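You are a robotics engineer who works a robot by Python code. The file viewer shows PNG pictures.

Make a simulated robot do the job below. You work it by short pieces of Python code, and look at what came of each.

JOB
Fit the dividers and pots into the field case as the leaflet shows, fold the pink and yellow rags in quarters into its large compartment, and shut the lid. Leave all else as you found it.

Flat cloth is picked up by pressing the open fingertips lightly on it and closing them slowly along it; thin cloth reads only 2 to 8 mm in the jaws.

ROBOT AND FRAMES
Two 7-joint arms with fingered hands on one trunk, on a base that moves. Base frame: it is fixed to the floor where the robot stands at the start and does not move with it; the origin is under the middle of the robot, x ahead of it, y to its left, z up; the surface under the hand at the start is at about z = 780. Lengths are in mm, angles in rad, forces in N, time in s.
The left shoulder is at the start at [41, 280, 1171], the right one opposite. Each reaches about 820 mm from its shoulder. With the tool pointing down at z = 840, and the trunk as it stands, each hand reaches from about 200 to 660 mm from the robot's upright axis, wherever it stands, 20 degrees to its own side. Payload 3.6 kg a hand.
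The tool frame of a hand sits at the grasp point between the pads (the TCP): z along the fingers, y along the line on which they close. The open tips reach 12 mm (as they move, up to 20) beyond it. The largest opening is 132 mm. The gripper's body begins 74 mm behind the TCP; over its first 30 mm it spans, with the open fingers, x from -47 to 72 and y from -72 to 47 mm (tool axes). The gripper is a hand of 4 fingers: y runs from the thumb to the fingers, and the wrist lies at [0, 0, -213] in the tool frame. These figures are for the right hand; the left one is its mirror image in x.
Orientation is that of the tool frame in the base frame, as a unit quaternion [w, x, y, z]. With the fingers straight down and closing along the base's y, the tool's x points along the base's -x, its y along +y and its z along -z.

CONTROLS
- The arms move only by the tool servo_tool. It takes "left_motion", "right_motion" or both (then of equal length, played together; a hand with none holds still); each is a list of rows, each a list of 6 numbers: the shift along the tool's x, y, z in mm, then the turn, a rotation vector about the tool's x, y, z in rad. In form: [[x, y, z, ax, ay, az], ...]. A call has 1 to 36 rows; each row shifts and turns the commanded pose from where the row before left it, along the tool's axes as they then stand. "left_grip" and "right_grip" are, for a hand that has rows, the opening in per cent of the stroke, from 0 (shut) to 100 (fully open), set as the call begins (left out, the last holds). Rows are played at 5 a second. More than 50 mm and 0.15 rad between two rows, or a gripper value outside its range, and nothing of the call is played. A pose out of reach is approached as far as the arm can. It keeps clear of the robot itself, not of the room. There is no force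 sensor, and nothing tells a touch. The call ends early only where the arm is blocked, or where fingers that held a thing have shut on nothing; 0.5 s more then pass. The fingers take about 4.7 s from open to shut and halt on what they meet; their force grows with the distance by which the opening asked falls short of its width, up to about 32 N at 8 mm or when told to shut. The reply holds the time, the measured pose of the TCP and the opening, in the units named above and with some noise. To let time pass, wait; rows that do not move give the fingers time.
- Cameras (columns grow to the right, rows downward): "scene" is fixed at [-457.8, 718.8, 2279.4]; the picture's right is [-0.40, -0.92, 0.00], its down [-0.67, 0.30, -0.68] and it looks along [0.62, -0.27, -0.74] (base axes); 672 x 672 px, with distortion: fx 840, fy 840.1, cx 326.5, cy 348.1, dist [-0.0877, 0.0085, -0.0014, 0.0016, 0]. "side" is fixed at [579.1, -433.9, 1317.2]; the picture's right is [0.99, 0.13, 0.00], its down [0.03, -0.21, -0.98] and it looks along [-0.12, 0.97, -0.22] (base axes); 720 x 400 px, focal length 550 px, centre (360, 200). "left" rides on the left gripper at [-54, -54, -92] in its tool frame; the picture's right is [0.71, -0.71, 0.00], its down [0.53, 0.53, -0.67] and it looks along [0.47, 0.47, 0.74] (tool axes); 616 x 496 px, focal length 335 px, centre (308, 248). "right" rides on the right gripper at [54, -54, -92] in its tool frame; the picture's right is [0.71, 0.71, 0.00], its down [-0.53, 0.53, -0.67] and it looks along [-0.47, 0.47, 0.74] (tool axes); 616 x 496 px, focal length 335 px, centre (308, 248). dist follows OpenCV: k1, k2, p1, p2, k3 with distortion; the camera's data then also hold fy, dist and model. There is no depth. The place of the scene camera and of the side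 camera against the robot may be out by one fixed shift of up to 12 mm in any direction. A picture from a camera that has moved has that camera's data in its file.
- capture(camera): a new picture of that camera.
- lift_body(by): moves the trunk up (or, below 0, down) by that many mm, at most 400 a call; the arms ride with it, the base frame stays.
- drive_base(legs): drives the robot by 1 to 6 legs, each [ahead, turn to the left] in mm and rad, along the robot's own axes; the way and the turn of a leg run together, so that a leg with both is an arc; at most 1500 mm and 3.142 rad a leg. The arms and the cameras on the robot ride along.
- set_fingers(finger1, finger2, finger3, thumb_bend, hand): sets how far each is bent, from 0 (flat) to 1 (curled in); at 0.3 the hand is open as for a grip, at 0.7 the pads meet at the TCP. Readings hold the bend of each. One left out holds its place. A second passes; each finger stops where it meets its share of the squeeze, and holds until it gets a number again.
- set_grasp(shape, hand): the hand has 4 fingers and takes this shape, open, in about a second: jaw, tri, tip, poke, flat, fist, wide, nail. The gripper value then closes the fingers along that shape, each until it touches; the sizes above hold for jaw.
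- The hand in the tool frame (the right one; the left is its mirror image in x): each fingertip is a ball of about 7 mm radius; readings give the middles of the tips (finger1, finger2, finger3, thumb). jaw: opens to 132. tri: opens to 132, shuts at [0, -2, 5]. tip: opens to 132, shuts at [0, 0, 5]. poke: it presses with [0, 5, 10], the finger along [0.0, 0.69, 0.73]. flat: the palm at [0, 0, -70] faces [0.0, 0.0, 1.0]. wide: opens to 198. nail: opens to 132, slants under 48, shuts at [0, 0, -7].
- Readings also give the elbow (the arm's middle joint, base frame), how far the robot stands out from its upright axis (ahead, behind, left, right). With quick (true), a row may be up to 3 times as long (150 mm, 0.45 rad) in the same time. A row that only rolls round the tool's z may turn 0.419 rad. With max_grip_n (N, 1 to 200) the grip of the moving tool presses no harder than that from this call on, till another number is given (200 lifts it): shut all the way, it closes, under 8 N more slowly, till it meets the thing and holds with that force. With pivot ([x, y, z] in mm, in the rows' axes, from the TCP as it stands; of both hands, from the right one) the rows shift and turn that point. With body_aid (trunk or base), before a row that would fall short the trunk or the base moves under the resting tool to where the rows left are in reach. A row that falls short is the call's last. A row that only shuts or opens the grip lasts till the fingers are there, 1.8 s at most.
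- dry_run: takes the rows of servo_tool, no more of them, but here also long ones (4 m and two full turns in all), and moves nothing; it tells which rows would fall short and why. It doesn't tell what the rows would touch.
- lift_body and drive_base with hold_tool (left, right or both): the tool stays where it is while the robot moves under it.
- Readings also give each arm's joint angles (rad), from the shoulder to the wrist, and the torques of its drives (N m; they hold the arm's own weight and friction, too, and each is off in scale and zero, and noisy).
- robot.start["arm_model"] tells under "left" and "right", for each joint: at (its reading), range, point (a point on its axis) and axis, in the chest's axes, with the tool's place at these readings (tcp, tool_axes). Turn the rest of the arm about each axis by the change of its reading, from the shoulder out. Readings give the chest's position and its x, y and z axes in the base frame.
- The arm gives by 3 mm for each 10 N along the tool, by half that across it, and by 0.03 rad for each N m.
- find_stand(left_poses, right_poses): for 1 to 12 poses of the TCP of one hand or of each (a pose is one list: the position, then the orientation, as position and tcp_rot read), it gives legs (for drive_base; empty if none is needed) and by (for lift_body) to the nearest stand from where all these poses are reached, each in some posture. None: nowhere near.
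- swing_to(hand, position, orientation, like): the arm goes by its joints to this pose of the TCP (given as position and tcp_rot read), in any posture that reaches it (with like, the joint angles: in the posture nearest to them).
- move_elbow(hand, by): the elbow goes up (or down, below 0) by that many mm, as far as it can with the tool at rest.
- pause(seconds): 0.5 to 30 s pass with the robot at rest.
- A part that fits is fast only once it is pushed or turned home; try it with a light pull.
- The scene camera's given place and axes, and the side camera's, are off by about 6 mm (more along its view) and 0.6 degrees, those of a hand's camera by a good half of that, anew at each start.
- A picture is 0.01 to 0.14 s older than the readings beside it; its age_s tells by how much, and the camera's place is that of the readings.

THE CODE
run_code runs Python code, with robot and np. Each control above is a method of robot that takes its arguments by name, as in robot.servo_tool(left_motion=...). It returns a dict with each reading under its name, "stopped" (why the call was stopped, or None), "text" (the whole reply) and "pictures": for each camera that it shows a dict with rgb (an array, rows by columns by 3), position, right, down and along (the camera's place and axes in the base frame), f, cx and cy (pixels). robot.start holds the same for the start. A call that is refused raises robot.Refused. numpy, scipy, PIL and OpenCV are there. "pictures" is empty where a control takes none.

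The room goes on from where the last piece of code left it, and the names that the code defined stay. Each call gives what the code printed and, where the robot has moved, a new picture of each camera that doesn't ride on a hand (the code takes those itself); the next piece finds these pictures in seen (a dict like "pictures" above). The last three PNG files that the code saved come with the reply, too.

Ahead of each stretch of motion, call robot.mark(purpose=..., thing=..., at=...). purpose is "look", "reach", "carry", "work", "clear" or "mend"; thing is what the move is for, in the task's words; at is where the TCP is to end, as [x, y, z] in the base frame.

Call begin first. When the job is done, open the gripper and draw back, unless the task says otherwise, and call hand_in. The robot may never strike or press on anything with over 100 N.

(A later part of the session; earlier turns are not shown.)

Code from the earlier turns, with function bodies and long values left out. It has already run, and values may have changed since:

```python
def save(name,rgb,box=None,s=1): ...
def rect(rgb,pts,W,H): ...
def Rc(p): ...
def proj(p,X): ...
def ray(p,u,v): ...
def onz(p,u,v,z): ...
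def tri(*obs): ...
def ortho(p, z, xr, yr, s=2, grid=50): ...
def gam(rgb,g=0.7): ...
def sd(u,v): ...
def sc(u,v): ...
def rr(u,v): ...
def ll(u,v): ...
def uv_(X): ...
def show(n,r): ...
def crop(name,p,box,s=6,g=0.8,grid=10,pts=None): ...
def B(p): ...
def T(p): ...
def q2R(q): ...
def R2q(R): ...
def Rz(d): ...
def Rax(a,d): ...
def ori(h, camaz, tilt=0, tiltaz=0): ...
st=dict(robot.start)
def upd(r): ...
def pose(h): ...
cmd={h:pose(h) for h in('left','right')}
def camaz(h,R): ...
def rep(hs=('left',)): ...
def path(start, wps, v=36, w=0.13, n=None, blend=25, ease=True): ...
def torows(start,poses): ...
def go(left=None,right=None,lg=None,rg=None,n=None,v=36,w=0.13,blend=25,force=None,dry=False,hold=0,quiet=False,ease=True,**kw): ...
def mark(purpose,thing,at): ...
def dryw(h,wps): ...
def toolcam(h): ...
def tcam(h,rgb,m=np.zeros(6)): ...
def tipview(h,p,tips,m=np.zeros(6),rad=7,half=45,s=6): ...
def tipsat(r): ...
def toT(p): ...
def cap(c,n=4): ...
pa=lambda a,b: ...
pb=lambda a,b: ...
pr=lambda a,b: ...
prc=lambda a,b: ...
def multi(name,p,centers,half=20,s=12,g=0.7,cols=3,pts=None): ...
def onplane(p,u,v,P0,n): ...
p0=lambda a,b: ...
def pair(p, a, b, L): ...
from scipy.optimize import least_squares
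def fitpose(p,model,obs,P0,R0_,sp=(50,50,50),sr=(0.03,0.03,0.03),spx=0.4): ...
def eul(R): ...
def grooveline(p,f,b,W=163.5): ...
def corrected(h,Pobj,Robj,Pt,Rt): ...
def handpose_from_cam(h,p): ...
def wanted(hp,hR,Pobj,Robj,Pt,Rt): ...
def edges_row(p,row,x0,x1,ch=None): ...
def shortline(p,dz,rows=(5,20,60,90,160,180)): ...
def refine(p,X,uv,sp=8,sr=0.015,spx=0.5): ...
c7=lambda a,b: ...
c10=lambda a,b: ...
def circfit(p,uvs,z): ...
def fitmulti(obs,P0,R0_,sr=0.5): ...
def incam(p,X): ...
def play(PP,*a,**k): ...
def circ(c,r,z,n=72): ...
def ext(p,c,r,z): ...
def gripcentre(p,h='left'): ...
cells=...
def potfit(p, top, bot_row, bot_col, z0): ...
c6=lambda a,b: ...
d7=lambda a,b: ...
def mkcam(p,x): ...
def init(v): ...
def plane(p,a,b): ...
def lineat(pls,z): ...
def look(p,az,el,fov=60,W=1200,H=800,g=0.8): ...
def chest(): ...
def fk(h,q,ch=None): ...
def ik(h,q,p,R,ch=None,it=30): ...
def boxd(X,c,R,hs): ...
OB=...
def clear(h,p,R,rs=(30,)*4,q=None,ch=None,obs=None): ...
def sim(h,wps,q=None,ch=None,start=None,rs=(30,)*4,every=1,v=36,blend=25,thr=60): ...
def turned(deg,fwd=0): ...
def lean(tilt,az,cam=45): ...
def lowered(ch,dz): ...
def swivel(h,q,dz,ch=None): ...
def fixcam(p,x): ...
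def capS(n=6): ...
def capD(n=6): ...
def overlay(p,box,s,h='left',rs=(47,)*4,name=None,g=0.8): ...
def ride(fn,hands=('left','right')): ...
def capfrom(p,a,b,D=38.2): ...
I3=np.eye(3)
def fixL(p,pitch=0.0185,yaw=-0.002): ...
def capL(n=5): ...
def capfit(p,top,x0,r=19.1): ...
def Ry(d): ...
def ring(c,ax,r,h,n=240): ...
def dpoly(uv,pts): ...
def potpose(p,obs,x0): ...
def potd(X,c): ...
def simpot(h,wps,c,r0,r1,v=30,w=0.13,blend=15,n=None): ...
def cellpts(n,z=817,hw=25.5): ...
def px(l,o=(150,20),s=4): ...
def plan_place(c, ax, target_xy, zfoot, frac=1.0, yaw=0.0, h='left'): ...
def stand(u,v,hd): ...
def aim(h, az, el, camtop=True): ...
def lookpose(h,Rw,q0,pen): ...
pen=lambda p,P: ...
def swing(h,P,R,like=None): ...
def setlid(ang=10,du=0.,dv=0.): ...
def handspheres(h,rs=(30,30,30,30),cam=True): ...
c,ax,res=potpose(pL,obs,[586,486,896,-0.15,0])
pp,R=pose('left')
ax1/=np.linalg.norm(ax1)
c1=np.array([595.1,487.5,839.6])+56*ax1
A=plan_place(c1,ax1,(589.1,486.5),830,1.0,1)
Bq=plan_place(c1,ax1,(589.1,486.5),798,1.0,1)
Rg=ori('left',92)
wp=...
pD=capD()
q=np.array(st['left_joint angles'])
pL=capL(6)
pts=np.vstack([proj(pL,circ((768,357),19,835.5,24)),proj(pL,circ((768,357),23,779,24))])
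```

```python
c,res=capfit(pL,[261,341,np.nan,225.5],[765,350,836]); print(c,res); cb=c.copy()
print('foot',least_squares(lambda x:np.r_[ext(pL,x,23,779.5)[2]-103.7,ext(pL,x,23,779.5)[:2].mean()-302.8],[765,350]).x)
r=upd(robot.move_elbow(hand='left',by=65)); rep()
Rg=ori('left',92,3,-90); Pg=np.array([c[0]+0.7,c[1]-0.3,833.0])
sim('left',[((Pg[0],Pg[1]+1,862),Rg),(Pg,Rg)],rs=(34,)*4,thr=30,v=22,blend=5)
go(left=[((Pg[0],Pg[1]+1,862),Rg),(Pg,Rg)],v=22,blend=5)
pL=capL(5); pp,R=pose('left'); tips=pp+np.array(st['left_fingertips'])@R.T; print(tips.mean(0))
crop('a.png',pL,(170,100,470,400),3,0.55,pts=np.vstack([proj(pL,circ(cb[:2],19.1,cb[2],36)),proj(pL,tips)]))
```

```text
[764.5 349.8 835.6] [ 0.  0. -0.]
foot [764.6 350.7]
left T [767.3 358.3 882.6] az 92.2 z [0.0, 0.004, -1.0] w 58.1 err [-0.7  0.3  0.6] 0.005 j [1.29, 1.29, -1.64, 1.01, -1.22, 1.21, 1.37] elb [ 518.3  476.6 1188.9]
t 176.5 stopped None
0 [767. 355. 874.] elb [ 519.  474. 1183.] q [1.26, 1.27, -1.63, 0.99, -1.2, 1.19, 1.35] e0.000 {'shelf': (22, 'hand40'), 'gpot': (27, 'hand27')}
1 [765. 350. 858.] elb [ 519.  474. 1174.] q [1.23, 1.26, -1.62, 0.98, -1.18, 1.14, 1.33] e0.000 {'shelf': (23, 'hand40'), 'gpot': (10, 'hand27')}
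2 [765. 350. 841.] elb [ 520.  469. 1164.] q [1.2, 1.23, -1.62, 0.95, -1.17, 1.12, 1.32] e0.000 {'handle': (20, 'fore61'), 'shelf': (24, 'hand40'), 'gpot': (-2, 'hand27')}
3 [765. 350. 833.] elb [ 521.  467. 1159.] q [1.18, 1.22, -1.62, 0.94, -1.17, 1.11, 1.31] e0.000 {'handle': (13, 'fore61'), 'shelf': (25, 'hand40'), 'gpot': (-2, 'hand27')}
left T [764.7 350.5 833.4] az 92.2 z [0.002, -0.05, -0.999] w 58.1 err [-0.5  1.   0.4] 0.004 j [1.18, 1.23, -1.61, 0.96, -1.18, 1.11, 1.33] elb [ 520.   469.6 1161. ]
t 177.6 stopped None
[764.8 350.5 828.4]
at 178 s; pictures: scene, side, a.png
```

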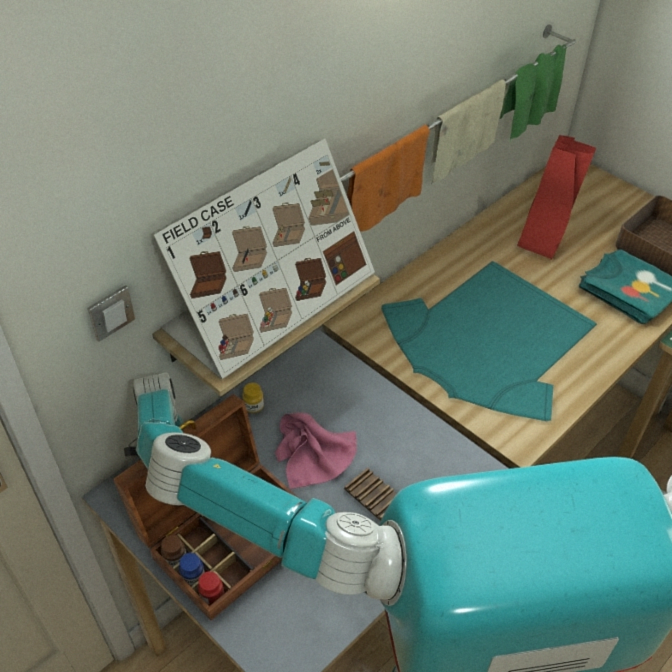

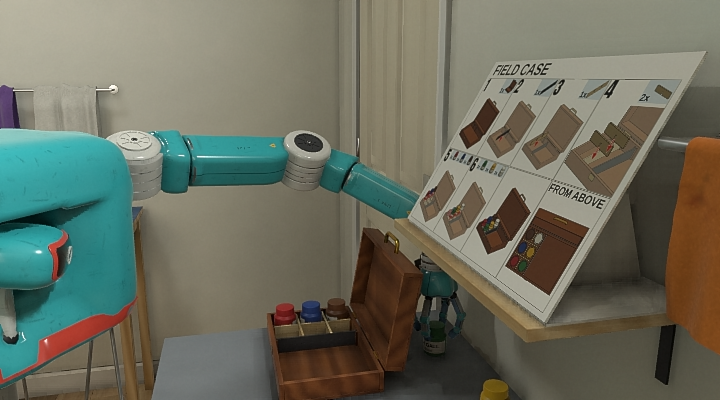

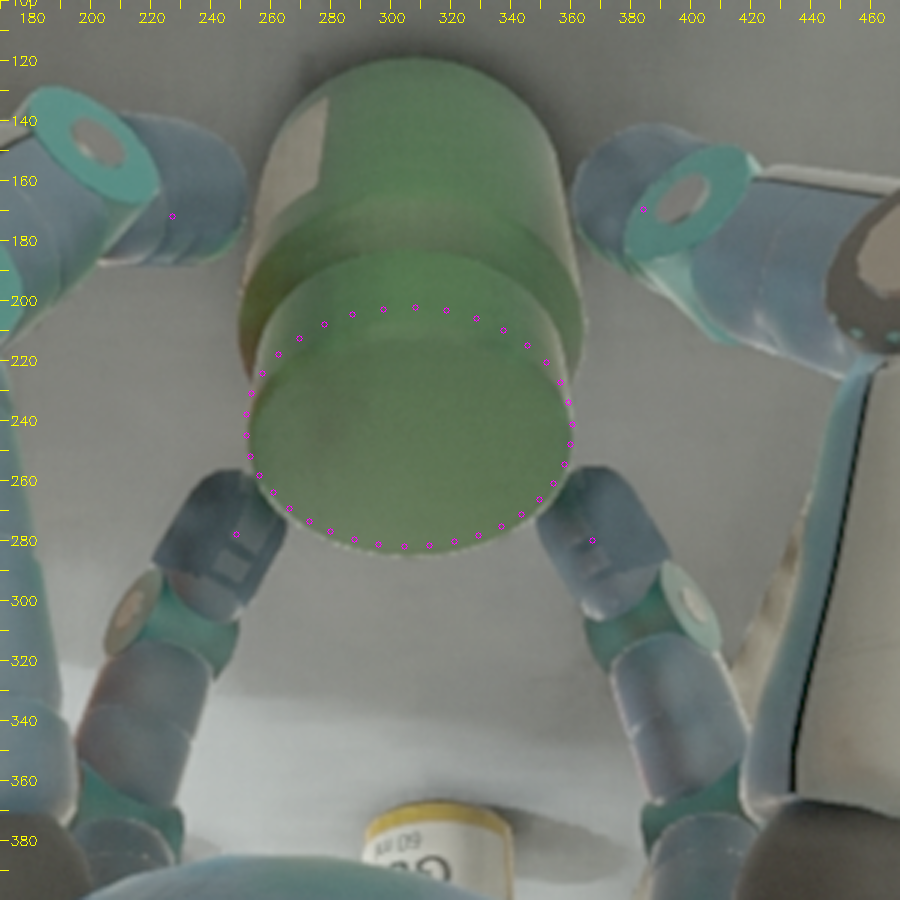

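```python
go(left=[cmd['left']],lg=0,force=18,n=1,hold=2)
print(st['left_bend'],st['left_fingertips'])
mark('carry','green pot',(480,430,840))
OB.pop('gpot',None); Rv=ori('left',91)
wp=[((765,354,880),Rg),((762,385,990),Rg),((745,440,1088),Rv),((625,455,1088),Rv),((500,435,990),Rv),((480.7,430,890),Rv)]
q=sim('left',wp,rs=(24,)*4,every=1,thr=25,blend=20)
```

```text
left T [764.7 350.5 834.1] az 92.2 z [0.001, -0.048, -0.999] w 34.4 err [-0.5  1.   1.1] 0.006 j [1.18, 1.23, -1.61, 0.96, -1.18, 1.11, 1.33] elb [ 520.   469.6 1161. ]
t 179.6 stopped None
[0.6, 0.61, 0.61, 0.6] [[-24.0, 0.5, 4.6], [-0.4, 22.5, 4.5], [22.7, 0.2, 4.7], [0.1, -21.8, 4.8]]
0 [765. 351. 850.] elb [ 519.  473. 1169.] q [1.2, 1.25, -1.61, 0.97, -1.18, 1.13, 1.32] e0.000 {'shelf': (24, 'hand40')}
1 [765. 356. 884.] elb [ 516.  483. 1188.] q [1.26, 1.31, -1.61, 1.02, -1.19, 1.19, 1.34] e0.000 {}
2 [764. 364. 917.] elb [ 511.  494. 1205.] q [1.31, 1.37, -1.6, 1.06, -1.19, 1.25, 1.34] e0.000 {}
3 [763. 374. 950.] elb [ 505.  504. 1220.] q [1.37, 1.42, -1.6, 1.09, -1.2, 1.31, 1.34] e0.000 {}
4 [762. 384. 984.] elb [ 499.  511. 1234.] q [1.42, 1.46, -1.59, 1.09, -1.2, 1.38, 1.33] e0.000 {}
5 [ 758.  399. 1014.] elb [ 492.  521. 1246.] q [1.47, 1.5, -1.58, 1.11, -1.22, 1.45, 1.31] e0.000 {}
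6 [ 753.  415. 1044.] elb [ 485.  530. 1257.] q [1.53, 1.55, -1.58, 1.11, -1.24, 1.53, 1.29] e0.000 {}
7 [ 747.  432. 1074.] elb [ 478.  537. 1266.] q [1.58, 1.58, -1.57, 1.11, -1.27, 1.61, 1.27] e0.000 {}
8 [ 727.  442. 1088.] elb [ 463.  556. 1273.] q [1.61, 1.66, -1.56, 1.22, -1.28, 1.64, 1.31] e0.000 {}
9 [ 693.  447. 1088.] elb [ 439.  584. 1276.] q [1.62, 1.78, -1.55, 1.42, -1.27, 1.63, 1.39] e0.000 {}
10 [ 659.  451. 1088.] elb [ 416.  606. 1277.] q [1.63, 1.88, -1.55, 1.6, -1.27, 1.62, 1.47] e0.000 {}
11 [ 625.  454. 1085.] elb [ 393.  624. 1276.] q [1.64, 1.98, -1.54, 1.75, -1.26, 1.61, 1.53] e0.000 {}
12 [ 597.  451. 1066.] elb [ 375.  637. 1274.] q [1.62, 2.04, -1.56, 1.9, -1.27, 1.56, 1.6] e0.000 {}
13 [ 570.  446. 1045.] elb [ 361.  645. 1273.] q [1.6, 2.1, -1.59, 2.04, -1.29, 1.49, 1.66] e0.000 {}
14 [ 543.  442. 1023.] elb [ 347.  652. 1272.] q [1.57, 2.15, -1.62, 2.16, -1.32, 1.42, 1.72] e0.000 {}
15 [ 515.  437. 1002.] elb [ 336.  658. 1272.] q [1.55, 2.19, -1.66, 2.28, -1.36, 1.35, 1.79] e0.000 {}
16 [497. 434. 975.] elb [ 334.  658. 1273.] q [1.51, 2.19, -1.71, 2.36, -1.44, 1.26, 1.85] e0.000 {}
17 [491. 433. 941.] elb [ 345.  653. 1272.] q [1.45, 2.15, -1.8, 2.38, -1.54, 1.14, 1.9] e0.000 {}
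18 [484. 431. 907.] elb [ 362.  646. 1270.] q [1.39, 2.09, -1.87, 2.39, -1.65, 1.03, 1.97] e0.000 {}
19 [481. 430. 890.] elb [ 371.  642. 1267.] q [1.36, 2.05, -1.91, 2.39, -1.71, 0.98, 2.02] e0.000 {}
at 180 s; pictures: scene, side
```

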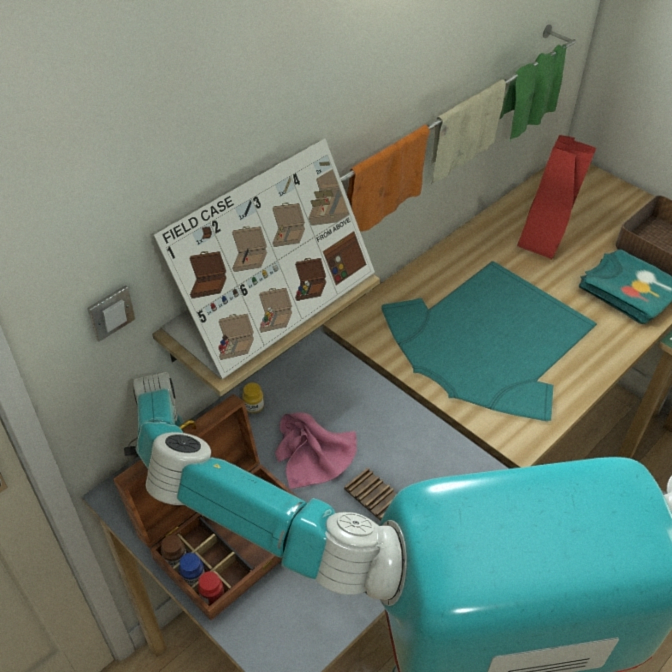

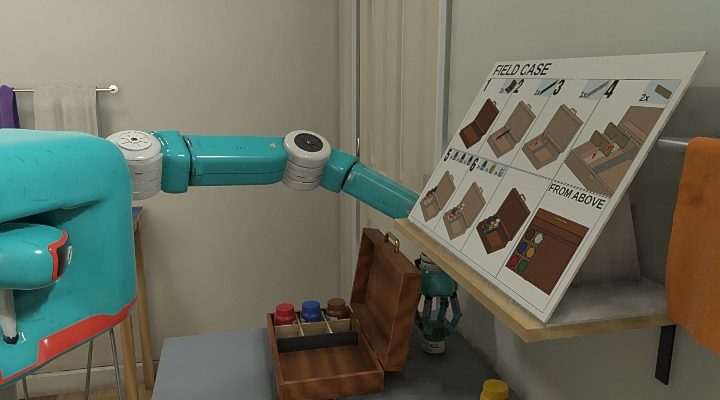

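```python
go(left=wp,blend=20)
pL=capL(8)
crop('a.png',pL,(150,20,470,340),4,0.5,pts=np.vstack([proj(pL,cellpts(n)) for n in cells]))
pD=capD(); crop('b.png',pD,(250,240,370,350),8,0.6)
```

```text
left T [479.7 430.2 889.6] az 91.0 z [0.004, 0.002, -1.0] w 34.4 err [-1.   0.2 -0.4] 0.004 j [1.33, 2.05, -1.88, 2.4, -1.72, 0.97, 2.03] elb [ 370.9  642.2 1270.1]
t 184.1 stopped None
at 184 s; pictures: scene, side, a.png, b.png
```

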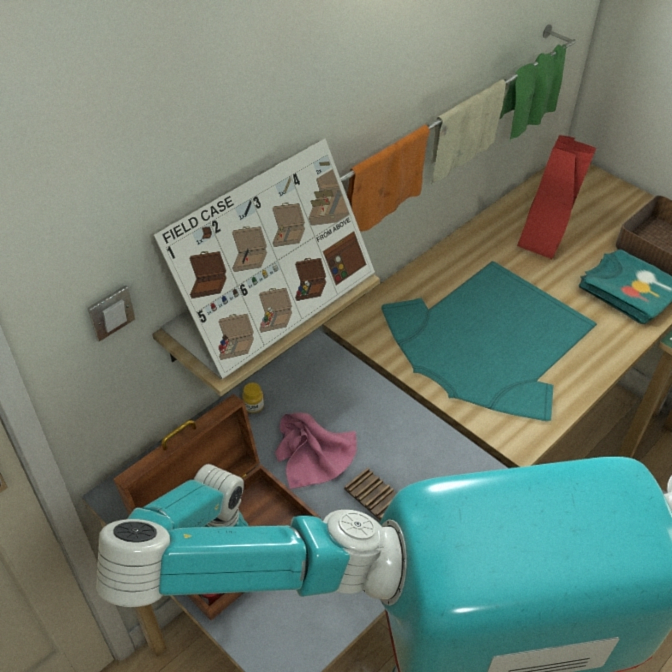

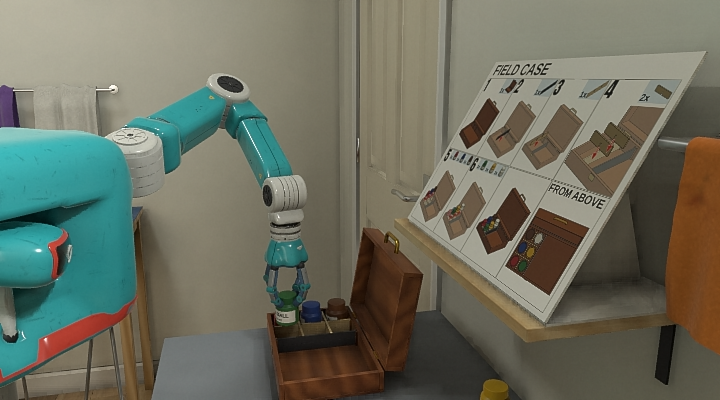

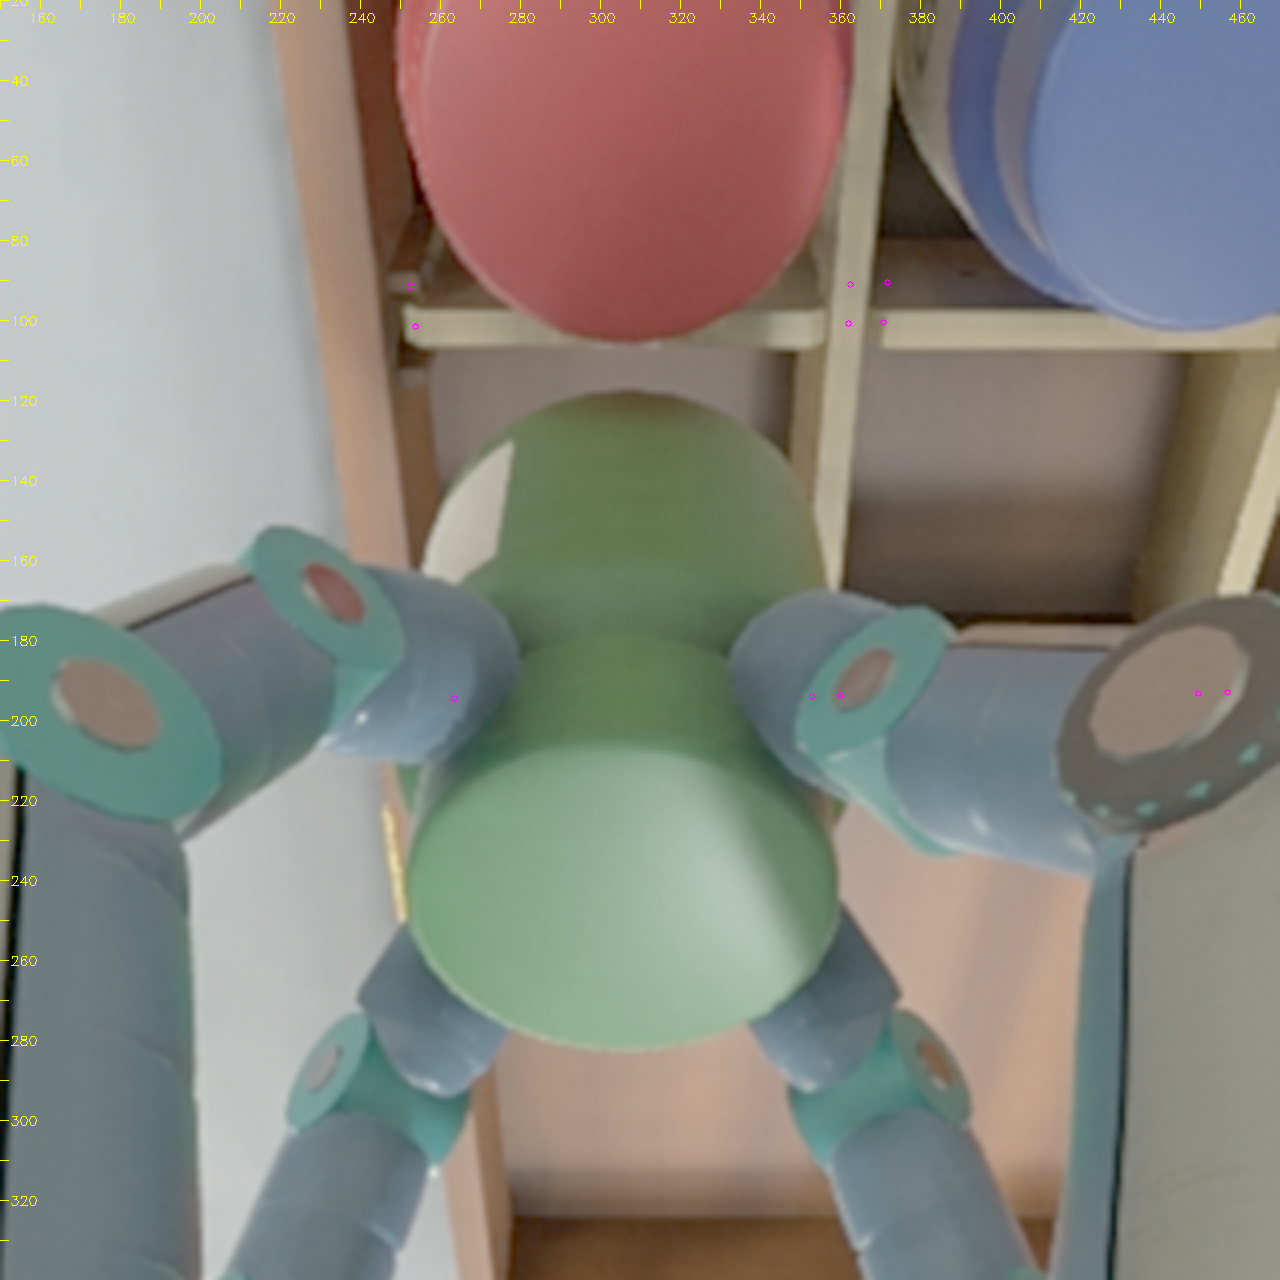

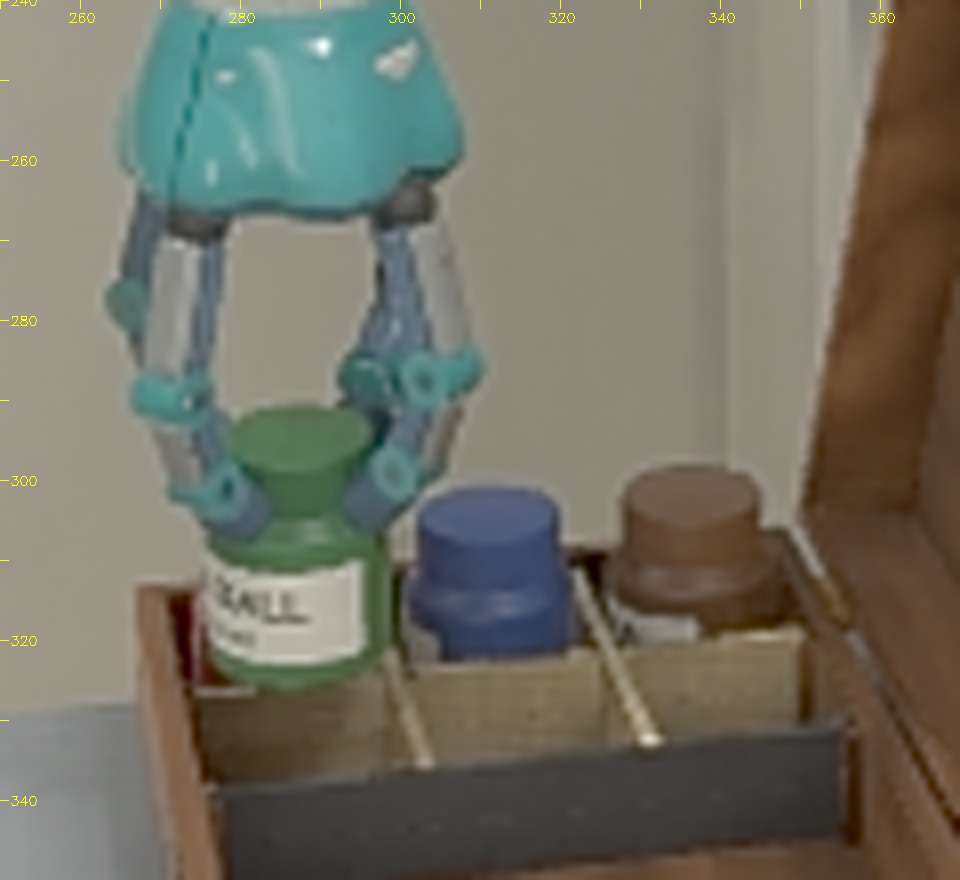

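```python
obs=[(19.1,0,px([(408,890),(622,743),(839,893),(622,1051),(455,790),(790,790),(470,1003),(775,1003)])),(22.8,55.5,px([(628,389),(520,420),(745,424),(450,490),(800,490)]))]
c,ax,res=potpose(pL,obs,[480,430,892,0,0]); print(c,ax.round(3).tolist(),'tilt',np.degrees(np.arccos(ax[2])),res,'foot',c-56*ax)
for n,(x,y),z in (('cross corner',(826,350),817),('short further',(815,520),817),('long left end',(412,348),817),('front rim inner',(394,430),821.5),('front rim inner2',(405,550),821.5)): print(n,onz(pL,*px([(x,y)])[0],z))
print(cellpts('green'))
```

```text
[479.1 429.1 892. ] [-0.004, -0.07, 0.998] tilt 4.042059643825935 [-0.4 -1.2 -0.3  0.6  0.9  0.9  0.1 -0.4  0.3 -0.5  0.5 -0.  -0.5] foot [479.3 433.1 836.1]
cross corner [502.9 453.4 817. ]
short further [503.8 432.  817. ]
long left end [453.5 452.9 817. ]
front rim inner [451.2 444.7 821.5]
front rim inner2 [451.  429.3 821.5]
[[505.2 456.4 817. ]
 [506.2 405.4 817. ]
 [455.2 404.4 817. ]
 [454.2 455.4 817. ]]
at 184 s; pictures: none, as the robot has not moved
```

```python
ax1=np.array([-0.003,-0.058,1]); ax1/=np.linalg.norm(ax1); c1=np.array([479.3,432.8,836.1])+56*ax1
A=plan_place(c1,ax1,(477.8,427.8),829,1.0,0); Bq=plan_place(c1,ax1,(477.8,427.8),797,1.0,0)
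print(A[0],Bq[0])
go(left=[A,Bq],v=14,w=0.06,blend=2)
pL=capL(4); pD=capD()
crop('a.png',pL,(150,20,470,340),3,0.55)
crop('b.png',pD,(250,250,370,360),8,0.6); print(st['left_joint torques'])
```

```text
[479.4 428.1 883. ] [479.4 428.1 851. ]
left T [478.6 428.4 851. ] az 91.0 z [-0.002, -0.048, -0.999] w 34.4 err [-0.8  0.3  0. ] 0.010 j [1.25, 1.98, -1.96, 2.34, -1.8, 0.8, 2.06] elb [ 389.9  632.8 1262.1]
t 185.6 stopped None
[3.65, 5.06, 3.18, 1.09, 0.03, 0.0, 0.04]
at 186 s; pictures: scene, side, a.png, b.png
```

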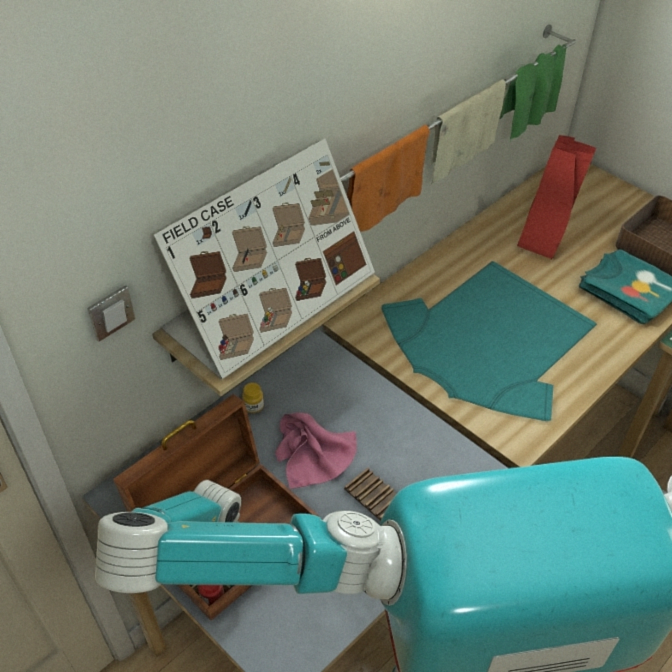

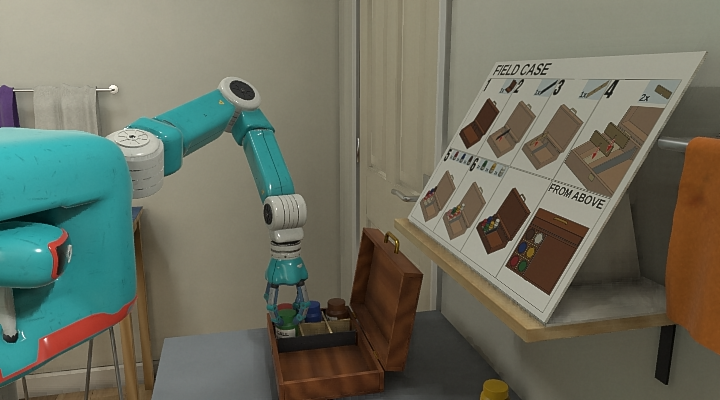

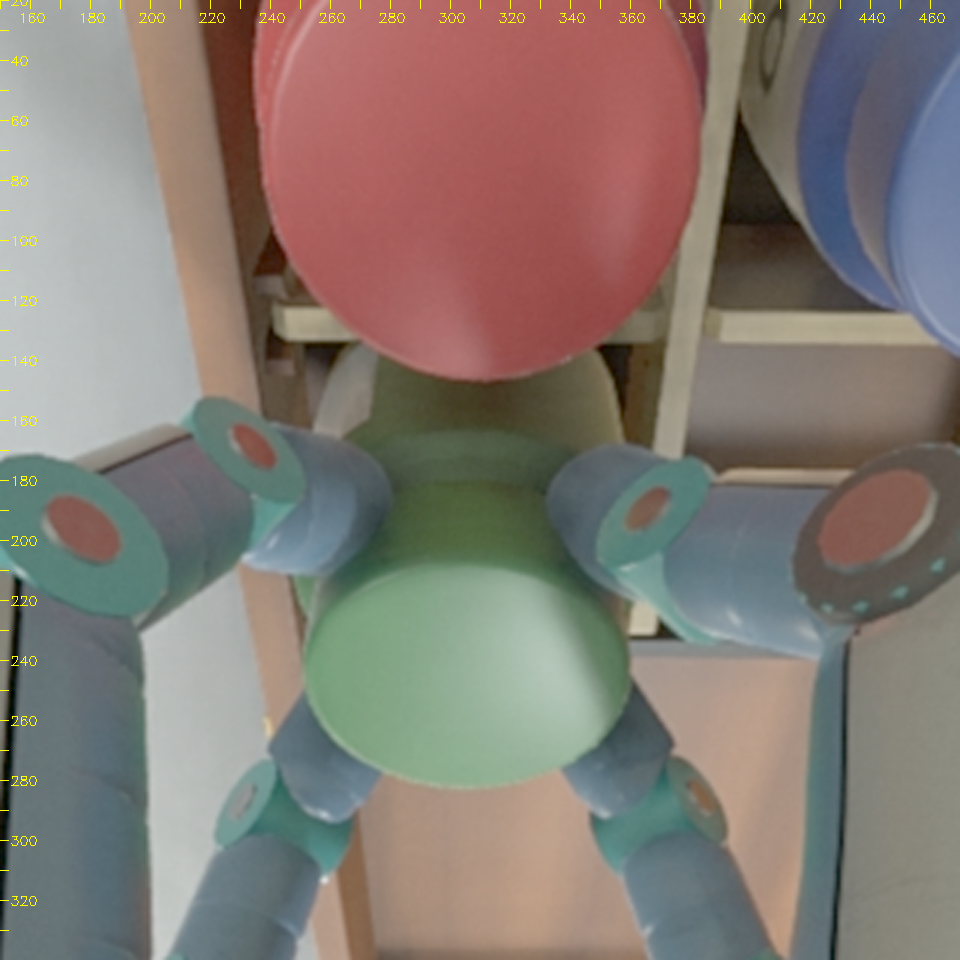

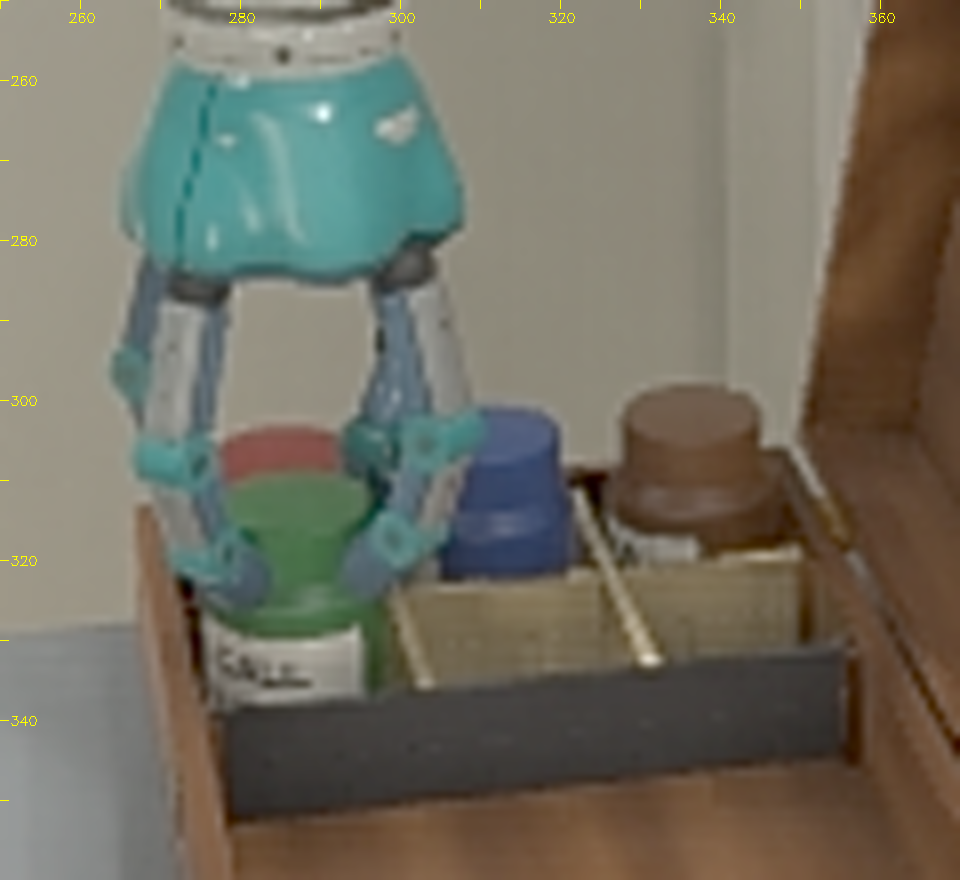

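```python
go(left=[(cmd['left'][0]+[0,0,-11.5],cmd['left'][1])],n=3)
mark('clear','green pot',(480,425,890))
try: go(left=[cmd['left']],lg=38,n=1,hold=1)
except RuntimeError as e: print(e)
print(st['left_bend'])
OB['ypot']=(np.array([780,120,807.3]),I3,np.array([16,16,28.3]))
q0=np.array(st['left_joint angles'])
for az in (0,12,24):
    Ry_=ori('left',az+90,32,az); Py=np.array([780,120,821.5])-5*Ry_[:,2]
    q=q0.copy()
    for p_,R_ in path(cmd['left'],[((480,420,900),cmd['left'][1]),((640,150,910),Ry_),(Py,Ry_)]): q,e=ik('left',q,p_,R_)
    for zt in (1100,1060,1030,1000):
        q2=swivel('left',q,zt-fk('left',q)[2][3][2])
        print(az,fk('left',q2)[2][3].round(),q2.round(2).tolist(),{k:x for k,x in clear('left',Py,Ry_,(38,)*4,q2).items() if x[0]<35})
```

```text
left T [478.8 428.9 840.6] az 91.0 z [-0.002, -0.048, -0.999] w 34.4 err [-0.6  0.8  1.1] 0.010 j [1.23, 1.95, -1.97, 2.33, -1.84, 0.77, 2.09] elb [ 397.2  629.2 1257.9]
t 186.7 stopped None
left T [478.5 429.1 839.4] az 91.0 z [-0.002, -0.048, -0.999] w 49.2 err [-0.8  1.  -0.1] 0.010 j [1.22, 1.94, -1.97, 2.33, -1.84, 0.76, 2.09] elb [ 398.2  628.8 1257.9]
t 188.0 stopped None
[0.55, 0.55, 0.55, 0.55]
0 [ 521.  353. 1100.] [1.15, 0.8, -1.34, 1.07, -2.23, 1.06, 2.15] {'shelf': (7, 'fore61'), 'table': (21, 'hand0'), 'leaflet': (27, 'hand40'), 'ypot': (6, 'hand9'), 'lidP': (31, 'hand49'), 'lidR': (26, 'fore62'), 'lidT': (26, 'fore62')}
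0 [ 509.  358. 1060.] [1.0, 0.73, -0.98, 1.07, -2.44, 1.19, 2.02] {'shelf': (10, 'hand40'), 'table': (21, 'hand0'), 'leaflet': (27, 'hand40'), 'ypot': (6, 'hand9'), 'lidP': (31, 'hand49'), 'lidR': (22, 'fore62'), 'lidT': (22, 'fore62')}
0 [ 495.  353. 1030.] [0.9, 0.65, -0.72, 1.06, -2.62, 1.27, 1.9] {'shelf': (10, 'hand40'), 'table': (21, 'hand0'), 'leaflet': (27, 'hand40'), 'ypot': (6, 'hand9'), 'lidP': (31, 'hand49'), 'lidR': (23, 'fore62'), 'lidT': (23, 'fore62')}
0 [ 475.  339. 1000.] [0.82, 0.52, -0.43, 1.06, -2.84, 1.33, 1.74] {'shelf': (10, 'hand40'), 'table': (21, 'hand0'), 'leaflet': (27, 'hand40'), 'ypot': (6, 'hand9'), 'lidP': (31, 'hand49'), 'lidR': (30, 'fore62'), 'lidT': (30, 'fore62')}
12 [ 517.  325. 1100.] [1.19, 0.72, -1.37, 0.96, -2.21, 1.16, 2.31] {'shelf': (7, 'fore61'), 'table': (21, 'hand9'), 'leaflet': (27, 'hand40'), 'ypot': (6, 'hand0'), 'lidP': (30, 'hand49'), 'lidR': (30, 'hand49')}
12 [ 505.  330. 1060.] [1.04, 0.65, -0.98, 0.95, -2.49, 1.28, 2.18] {'shelf': (10, 'hand40'), 'table': (21, 'hand9'), 'leaflet': (27, 'hand40'), 'ypot': (6, 'hand0'), 'lidP': (30, 'hand49'), 'lidR': (30, 'hand49')}
12 [ 489.  323. 1030.] [0.94, 0.56, -0.68, 0.95, -2.72, 1.36, 2.05] {'shelf': (10, 'hand40'), 'table': (21, 'hand9'), 'leaflet': (27, 'hand40'), 'ypot': (6, 'hand0'), 'lidP': (30, 'hand49'), 'lidR': (30, 'hand49')}
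12 [ 480.  317. 1016.] [0.9, 0.5, -0.52, 0.95, -2.85, 1.38, 1.98] {'shelf': (10, 'hand40'), 'table': (21, 'hand9'), 'leaflet': (27, 'hand40'), 'ypot': (6, 'hand0'), 'lidP': (30, 'hand49'), 'lidR': (30, 'hand49')}
24 [ 508.  291. 1100.] [1.24, 0.61, -1.41, 0.78, -2.15, 1.22, 2.43] {'shelf': (5, 'fore61'), 'wall': (32, 'hand55'), 'table': (21, 'hand0'), 'leaflet': (26, 'hand40'), 'ypot': (8, 'hand19')}
24 [ 495.  294. 1060.] [1.08, 0.54, -0.92, 0.77, -2.55, 1.36, 2.29] {'shelf': (10, 'hand40'), 'wall': (32, 'hand55'), 'table': (21, 'hand0'), 'leaflet': (26, 'hand40'), 'ypot': (8, 'hand19')}
24 [ 481.  287. 1035.] [1.0, 0.45, -0.59, 0.77, -2.84, 1.41, 2.17] {'shelf': (10, 'hand40'), 'wall': (32, 'hand55'), 'table': (21, 'hand0'), 'leaflet': (26, 'hand40'), 'ypot': (8, 'hand19')}
24 [ 481.  287. 1035.] [1.0, 0.45, -0.59, 0.77, -2.84, 1.41, 2.17] {'shelf': (10, 'hand40'), 'wall': (32, 'hand55'), 'table': (21, 'hand0'), 'leaflet': (26, 'hand40'), 'ypot': (8, 'hand19')}
at 188 s; pictures: scene, side
```

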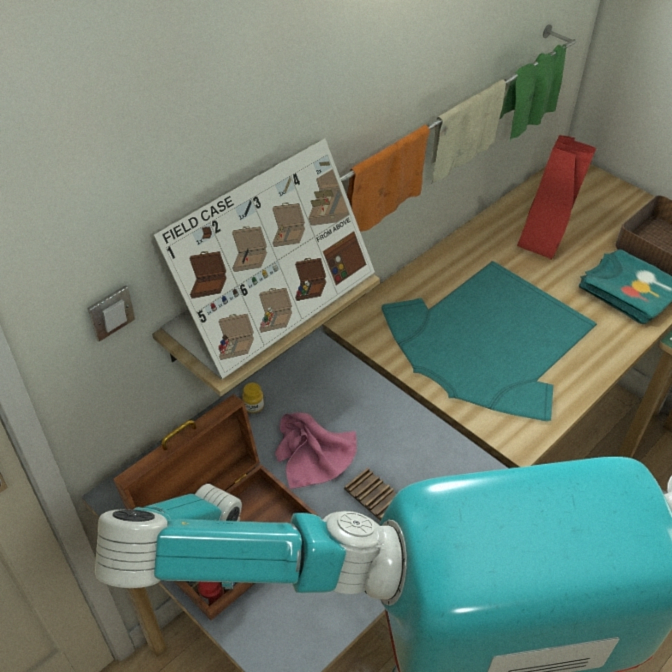

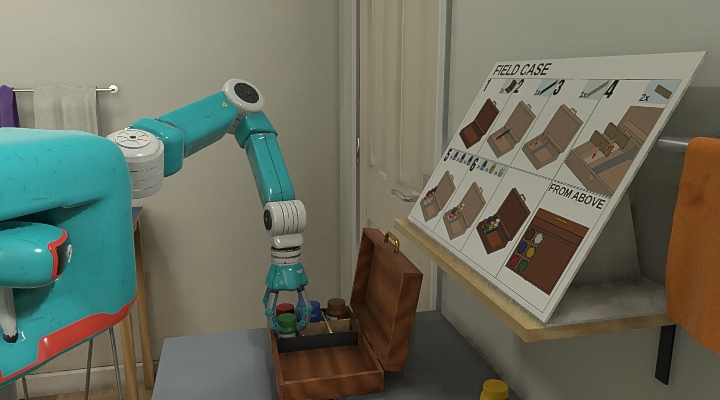

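```python
def RY(t,az=10): return ori('left',az+90,t,az)
cy=np.array([780,120,835.5]); Py=np.array([780,120,821.5])-5*RY(32)[:,2]
wp=[(cmd['left'][0]+[0,-2,45],cmd['left'][1]),((500,300,915),RY(15)),((620,140,905),RY(40)),((715,110,856),RY(42)),((745,114,838),RY(38))]
q=sim('left',wp,rs=(44,)*4,every=1,thr=25,blend=15)
q=sim('left',[(Py,RY(32))],q,None,wp[-1],rs=(44,)*4,every=1,thr=25,v=15)
```

```text
0 [479. 427. 856.] elb [ 388.  634. 1263.] q [1.25, 1.99, -1.94, 2.34, -1.78, 0.8, 2.04] e0.000 {'case': (21, 'hand27')}
1 [481. 419. 885.] elb [ 375.  640. 1269.] q [1.31, 2.04, -1.89, 2.39, -1.72, 0.9, 2.04] e0.000 {}
2 [486. 387. 894.] elb [ 398.  626. 1263.] q [1.34, 1.95, -1.84, 2.45, -1.84, 0.97, 2.3] e0.000 {}
3 [491. 353. 902.] elb [ 429.  603. 1257.] q [1.38, 1.83, -1.8, 2.48, -1.92, 1.07, 2.54] e0.000 {}
4 [497. 319. 910.] elb [ 460.  571. 1250.] q [1.42, 1.69, -1.76, 2.49, -1.97, 1.18, 2.75] e0.000 {}
5 [509. 288. 914.] elb [ 485.  535. 1244.] q [1.45, 1.55, -1.74, 2.45, -2.0, 1.27, 2.89] e0.000 {}
6 [530. 260. 913.] elb [ 503.  503. 1236.] q [1.46, 1.43, -1.73, 2.37, -2.05, 1.32, 2.94] e0.000 {}
7 [551. 232. 911.] elb [ 516.  471. 1229.] q [1.47, 1.32, -1.72, 2.28, -2.1, 1.37, 2.98] e0.000 {}
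8 [572. 204. 909.] elb [ 525.  440. 1220.] q [1.47, 1.21, -1.72, 2.19, -2.14, 1.42, 3.0] e0.000 {}
9 [593. 176. 907.] elb [ 530.  412. 1205.] q [1.45, 1.11, -1.68, 2.08, -2.2, 1.47, 2.99] e0.000 {}
10 [614. 149. 905.] elb [ 532.  382. 1197.] q [1.45, 1.01, -1.69, 1.96, -2.25, 1.5, 2.99] e0.000 {}
11 [641. 133. 894.] elb [ 532.  366. 1187.] q [1.44, 0.95, -1.7, 1.82, -2.28, 1.45, 2.94] e0.000 {}
12 [671. 124. 879.] elb [ 531.  355. 1175.] q [1.41, 0.91, -1.71, 1.67, -2.29, 1.38, 2.88] e0.000 {}
13 [701. 115. 863.] elb [ 529.  342. 1162.] q [1.39, 0.85, -1.72, 1.51, -2.3, 1.3, 2.82] e0.000 {}
14 [730. 112. 847.] elb [ 527.  333. 1149.] q [1.36, 0.81, -1.71, 1.34, -2.26, 1.2, 2.71] e0.000 {}
15 [745. 114. 838.] elb [ 526.  330. 1142.] q [1.34, 0.79, -1.7, 1.24, -2.21, 1.14, 2.63] e0.000 {'ypot': (15, 'hand27')}
0 [750. 115. 836.] elb [ 525.  329. 1141.] q [1.34, 0.79, -1.69, 1.2, -2.18, 1.12, 2.59] e0.000 {'shelf': (21, 'hand40'), 'ypot': (14, 'hand27')}
1 [761. 117. 832.] elb [ 524.  326. 1136.] q [1.33, 0.77, -1.67, 1.12, -2.13, 1.08, 2.51] e0.000 {'shelf': (13, 'hand40'), 'table': (24, 'hand0'), 'ypot': (9, 'hand18'), 'lidP': (24, 'hand49'), 'lidR': (24, 'hand49')}
2 [772. 119. 828.] elb [ 523.  322. 1131.] q [1.32, 0.75, -1.66, 1.03, -2.07, 1.05, 2.42] e0.000 {'shelf': (5, 'fore61'), 'table': (21, 'hand0'), 'ypot': (9, 'hand18')}
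3 [777. 120. 826.] elb [ 522.  319. 1128.] q [1.31, 0.74, -1.64, 0.98, -2.03, 1.03, 2.36] e0.000 {'shelf': (1, 'fore61'), 'table': (19, 'hand0'), 'leaflet': (24, 'fore61'), 'ypot': (11, 'hand0')}
at 188 s; pictures: none, as the robot has not moved
```

```python
def RY(t,az=8): return ori('left',az,t,az)
def simj(h,q0,q1,rs=(40,)*4,n=12,thr=40):
    for t in np.linspace(0,1,n):
        q=q0+(q1-q0)*t; p,R,P,_=fk(h,q); print(p.round(),'elb',P[3].round(),{k:x for k,x in clear(h,p,R,rs,q).items() if x[0]<thr})
Pup=(np.array([484,420,900.]),cmd['left'][1])
qa,e=ik('left',st['left_joint angles'],*Pup)
Ppre=(np.array([680,112,880.]),RY(42))
q=qa.copy()
for p_,R_ in path(Pup,[((560,260,915),RY(15)),Ppre]): q,e=ik('left',q,p_,R_)
q1=swivel('left',q,1105-fk('left',q)[2][3][2]); print(q1.round(2))
simj('left',qa,q1)
Py=np.array([780,120,821.5])-5*RY(32)[:,2]
q=sim('left',[((720,111,853),RY(41)),((745,114,838),RY(38)),(Py,RY(32))],q1,None,Ppre,rs=(44,)*4,every=1,thr=25,v=20)
```

```text
[ 1.1  0.9 -1.3  1.6 -2.5  1.5  1.1]
[484. 420. 900.] elb [ 367.  644. 1271.] {}
[518. 413. 895.] elb [ 396.  627. 1265.] {}
[551. 400. 891.] elb [ 424.  608. 1256.] {}
[582. 380. 888.] elb [ 448.  587. 1244.] {'lidP': (33, 'hand57'), 'lidT': (38, 'hand49')}
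[610. 354. 886.] elb [ 470.  563. 1231.] {'handle': (27, 'hand49'), 'lidP': (6, 'hand57'), 'lidT': (10, 'hand49')}
[634. 324. 885.] elb [ 489.  539. 1216.] {'handle': (5, 'hand49'), 'case': (37, 'hand9'), 'lidP': (-10, 'hand27'), 'lidR': (22, 'hand56'), 'lidT': (-8, 'hand49'), 'lidB': (36, 'hand18')}
[654. 290. 884.] elb [ 504.  513. 1200.] {'handle': (-1, 'hand49'), 'case': (35, 'hand9'), 'lidP': (-9, 'hand33'), 'lidR': (-8, 'hand55'), 'lidT': (-5, 'hand49'), 'lidB': (27, 'hand9')}
[669. 254. 883.] elb [ 515.  486. 1182.] {'shelf': (34, 'hand49'), 'case': (34, 'hand9'), 'bracket': (24, 'hand49'), 'lidP': (-11, 'hand34'), 'lidR': (-11, 'hand35'), 'lidT': (-6, 'hand50'), 'lidB': (24, 'hand9')}
[679. 218. 882.] elb [ 523.  458. 1163.] {'shelf': (33, 'hand49'), 'case': (34, 'hand53'), 'bracket': (18, 'hand49'), 'lidP': (-12, 'hand5'), 'lidR': (-10, 'hand11'), 'lidT': (-1, 'hand50'), 'lidB': (24, 'hand53')}
[684. 181. 882.] elb [ 527.  430. 1144.] {'shelf': (33, 'hand49'), 'lidP': (0, 'hand52'), 'lidR': (0, 'hand52'), 'lidT': (27, 'hand49'), 'lidB': (33, 'hand53')}
[684. 145. 881.] elb [ 527.  401. 1124.] {'shelf': (33, 'hand49'), 'lidP': (37, 'hand52'), 'lidR': (37, 'hand52')}
[680. 112. 880.] elb [ 524.  373. 1105.] {'shelf': (34, 'hand49')}
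0 [688. 112. 875.] elb [ 523.  372. 1103.] q [1.13, 0.86, -1.29, 1.59, -2.51, 1.51, 1.05] e0.000 {}
1 [703. 111. 864.] elb [ 522.  368. 1099.] q [1.12, 0.84, -1.29, 1.51, -2.51, 1.45, 1.01] e0.000 {}
2 [719. 112. 854.] elb [ 521.  364. 1095.] q [1.12, 0.82, -1.3, 1.42, -2.51, 1.39, 0.98] e0.000 {}
3 [735. 113. 844.] elb [ 520.  359. 1092.] q [1.12, 0.8, -1.29, 1.33, -2.47, 1.32, 0.92] e0.000 {'ypot': (21, 'hand0')}
4 [752. 115. 836.] elb [ 518.  353. 1090.] q [1.12, 0.78, -1.28, 1.22, -2.42, 1.26, 0.83] e0.000 {'shelf': (19, 'hand40'), 'ypot': (14, 'hand0')}
5 [769. 118. 829.] elb [ 517.  344. 1089.] q [1.13, 0.75, -1.26, 1.08, -2.34, 1.2, 0.72] e0.000 {'shelf': (10, 'hand40'), 'table': (22, 'hand9'), 'ypot': (8, 'hand27')}
6 [777. 120. 826.] elb [ 516.  338. 1088.] q [1.13, 0.73, -1.25, 1.0, -2.29, 1.17, 0.66] e0.000 {'shelf': (9, 'fore61'), 'table': (19, 'hand9'), 'ypot': (11, 'hand9')}
at 188 s; pictures: none, as the robot has not moved
```

```python
wp=[(cmd['left'][0]+[0,-1,42],cmd['left'][1]),((530,380,905),ori('left',75,4,0)),((545,200,905),ori('left',35,18,5)),((610,125,897),RY(36)),Ppre]
q=sim('left',wp,rs=(40,)*4,every=1,thr=30,blend=15)
```

```text
0 [479. 428. 857.] elb [ 387.  634. 1263.] q [1.25, 1.99, -1.94, 2.34, -1.78, 0.8, 2.04] e0.000 {'case': (21, 'hand27')}
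1 [486. 421. 884.] elb [ 377.  639. 1268.] q [1.31, 2.03, -1.89, 2.36, -1.7, 0.9, 1.97] e0.000 {}
2 [507. 402. 894.] elb [ 397.  627. 1264.] q [1.35, 1.96, -1.84, 2.33, -1.69, 0.97, 1.92] e0.000 {}
3 [527. 381. 903.] elb [ 416.  613. 1261.] q [1.38, 1.88, -1.8, 2.29, -1.7, 1.03, 1.86] e0.000 {}
4 [532. 352. 905.] elb [ 439.  592. 1256.] q [1.41, 1.78, -1.78, 2.3, -1.75, 1.07, 1.88] e0.000 {}
5 [535. 321. 905.] elb [ 462.  568. 1250.] q [1.43, 1.68, -1.76, 2.3, -1.81, 1.12, 1.89] e0.000 {}
6 [538. 290. 905.] elb [ 482.  540. 1245.] q [1.45, 1.57, -1.75, 2.28, -1.85, 1.16, 1.89] e0.000 {}
7 [540. 259. 905.] elb [ 499.  511. 1240.] q [1.47, 1.46, -1.74, 2.26, -1.89, 1.2, 1.86] e0.000 {}
8 [543. 228. 905.] elb [ 512.  480. 1235.] q [1.49, 1.35, -1.73, 2.22, -1.92, 1.23, 1.83] e0.000 {}
9 [547. 199. 905.] elb [ 520.  451. 1232.] q [1.51, 1.26, -1.73, 2.17, -1.95, 1.26, 1.77] e0.000 {}
10 [561. 182. 903.] elb [ 526.  426. 1229.] q [1.53, 1.17, -1.75, 2.11, -1.99, 1.3, 1.7] e0.000 {}
11 [575. 165. 901.] elb [ 528.  402. 1226.] q [1.55, 1.1, -1.77, 2.05, -2.03, 1.33, 1.63] e0.000 {}
12 [590. 148. 899.] elb [ 530.  380. 1223.] q [1.56, 1.03, -1.8, 1.98, -2.08, 1.35, 1.55] e0.000 {}
13 [604. 132. 898.] elb [ 529.  360. 1220.] q [1.57, 0.96, -1.83, 1.92, -2.13, 1.36, 1.47] e0.000 {}
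14 [630. 121. 892.] elb [ 529.  348. 1213.] q [1.56, 0.92, -1.85, 1.82, -2.18, 1.34, 1.41] e0.000 {}
15 [663. 115. 884.] elb [ 528.  339. 1203.] q [1.54, 0.88, -1.87, 1.69, -2.22, 1.29, 1.37] e0.000 {}
16 [680. 112. 880.] elb [ 528.  334. 1198.] q [1.53, 0.86, -1.87, 1.63, -2.24, 1.27, 1.34] e0.000 {}
at 188 s; pictures: none, as the robot has not moved
```

```python
mark('reach','yellow pot',Py)
go(left=wp,lg=56,blend=15,w=0.14)
upd(robot.move_elbow(hand='left',by=float(1100-T(st['left_elbow'])[2]))); rep()
pL=capL(6)
pts=np.vstack([proj(pL,circ((780,120),19,835.5,24)),proj(pL,circ((780,120),23,779,24))])
crop('a.png',pL,(150,0,470,400),3,0.5,pts=pts)
```

```text
left T [679.  112.4 878.5] az 7.4 z [0.666, 0.095, -0.74] w 73.2 err [-1.   0.4 -1.5] 0.010 j [1.57, 0.85, -1.93, 1.64, -2.22, 1.25, 1.37] elb [ 527.1  328.6 1205. ]
t 191.7 stopped None
left T [679.1 112.7 878.6] az 7.6 z [0.665, 0.099, -0.74] w 73.2 err [-0.9  0.7 -1.4] 0.008 j [1.11, 0.86, -1.26, 1.64, -2.53, 1.56, 1.05] elb [ 522.8  374.7 1099. ]
t 193.0 stopped None
at 193 s; pictures: scene, side, a.png
```

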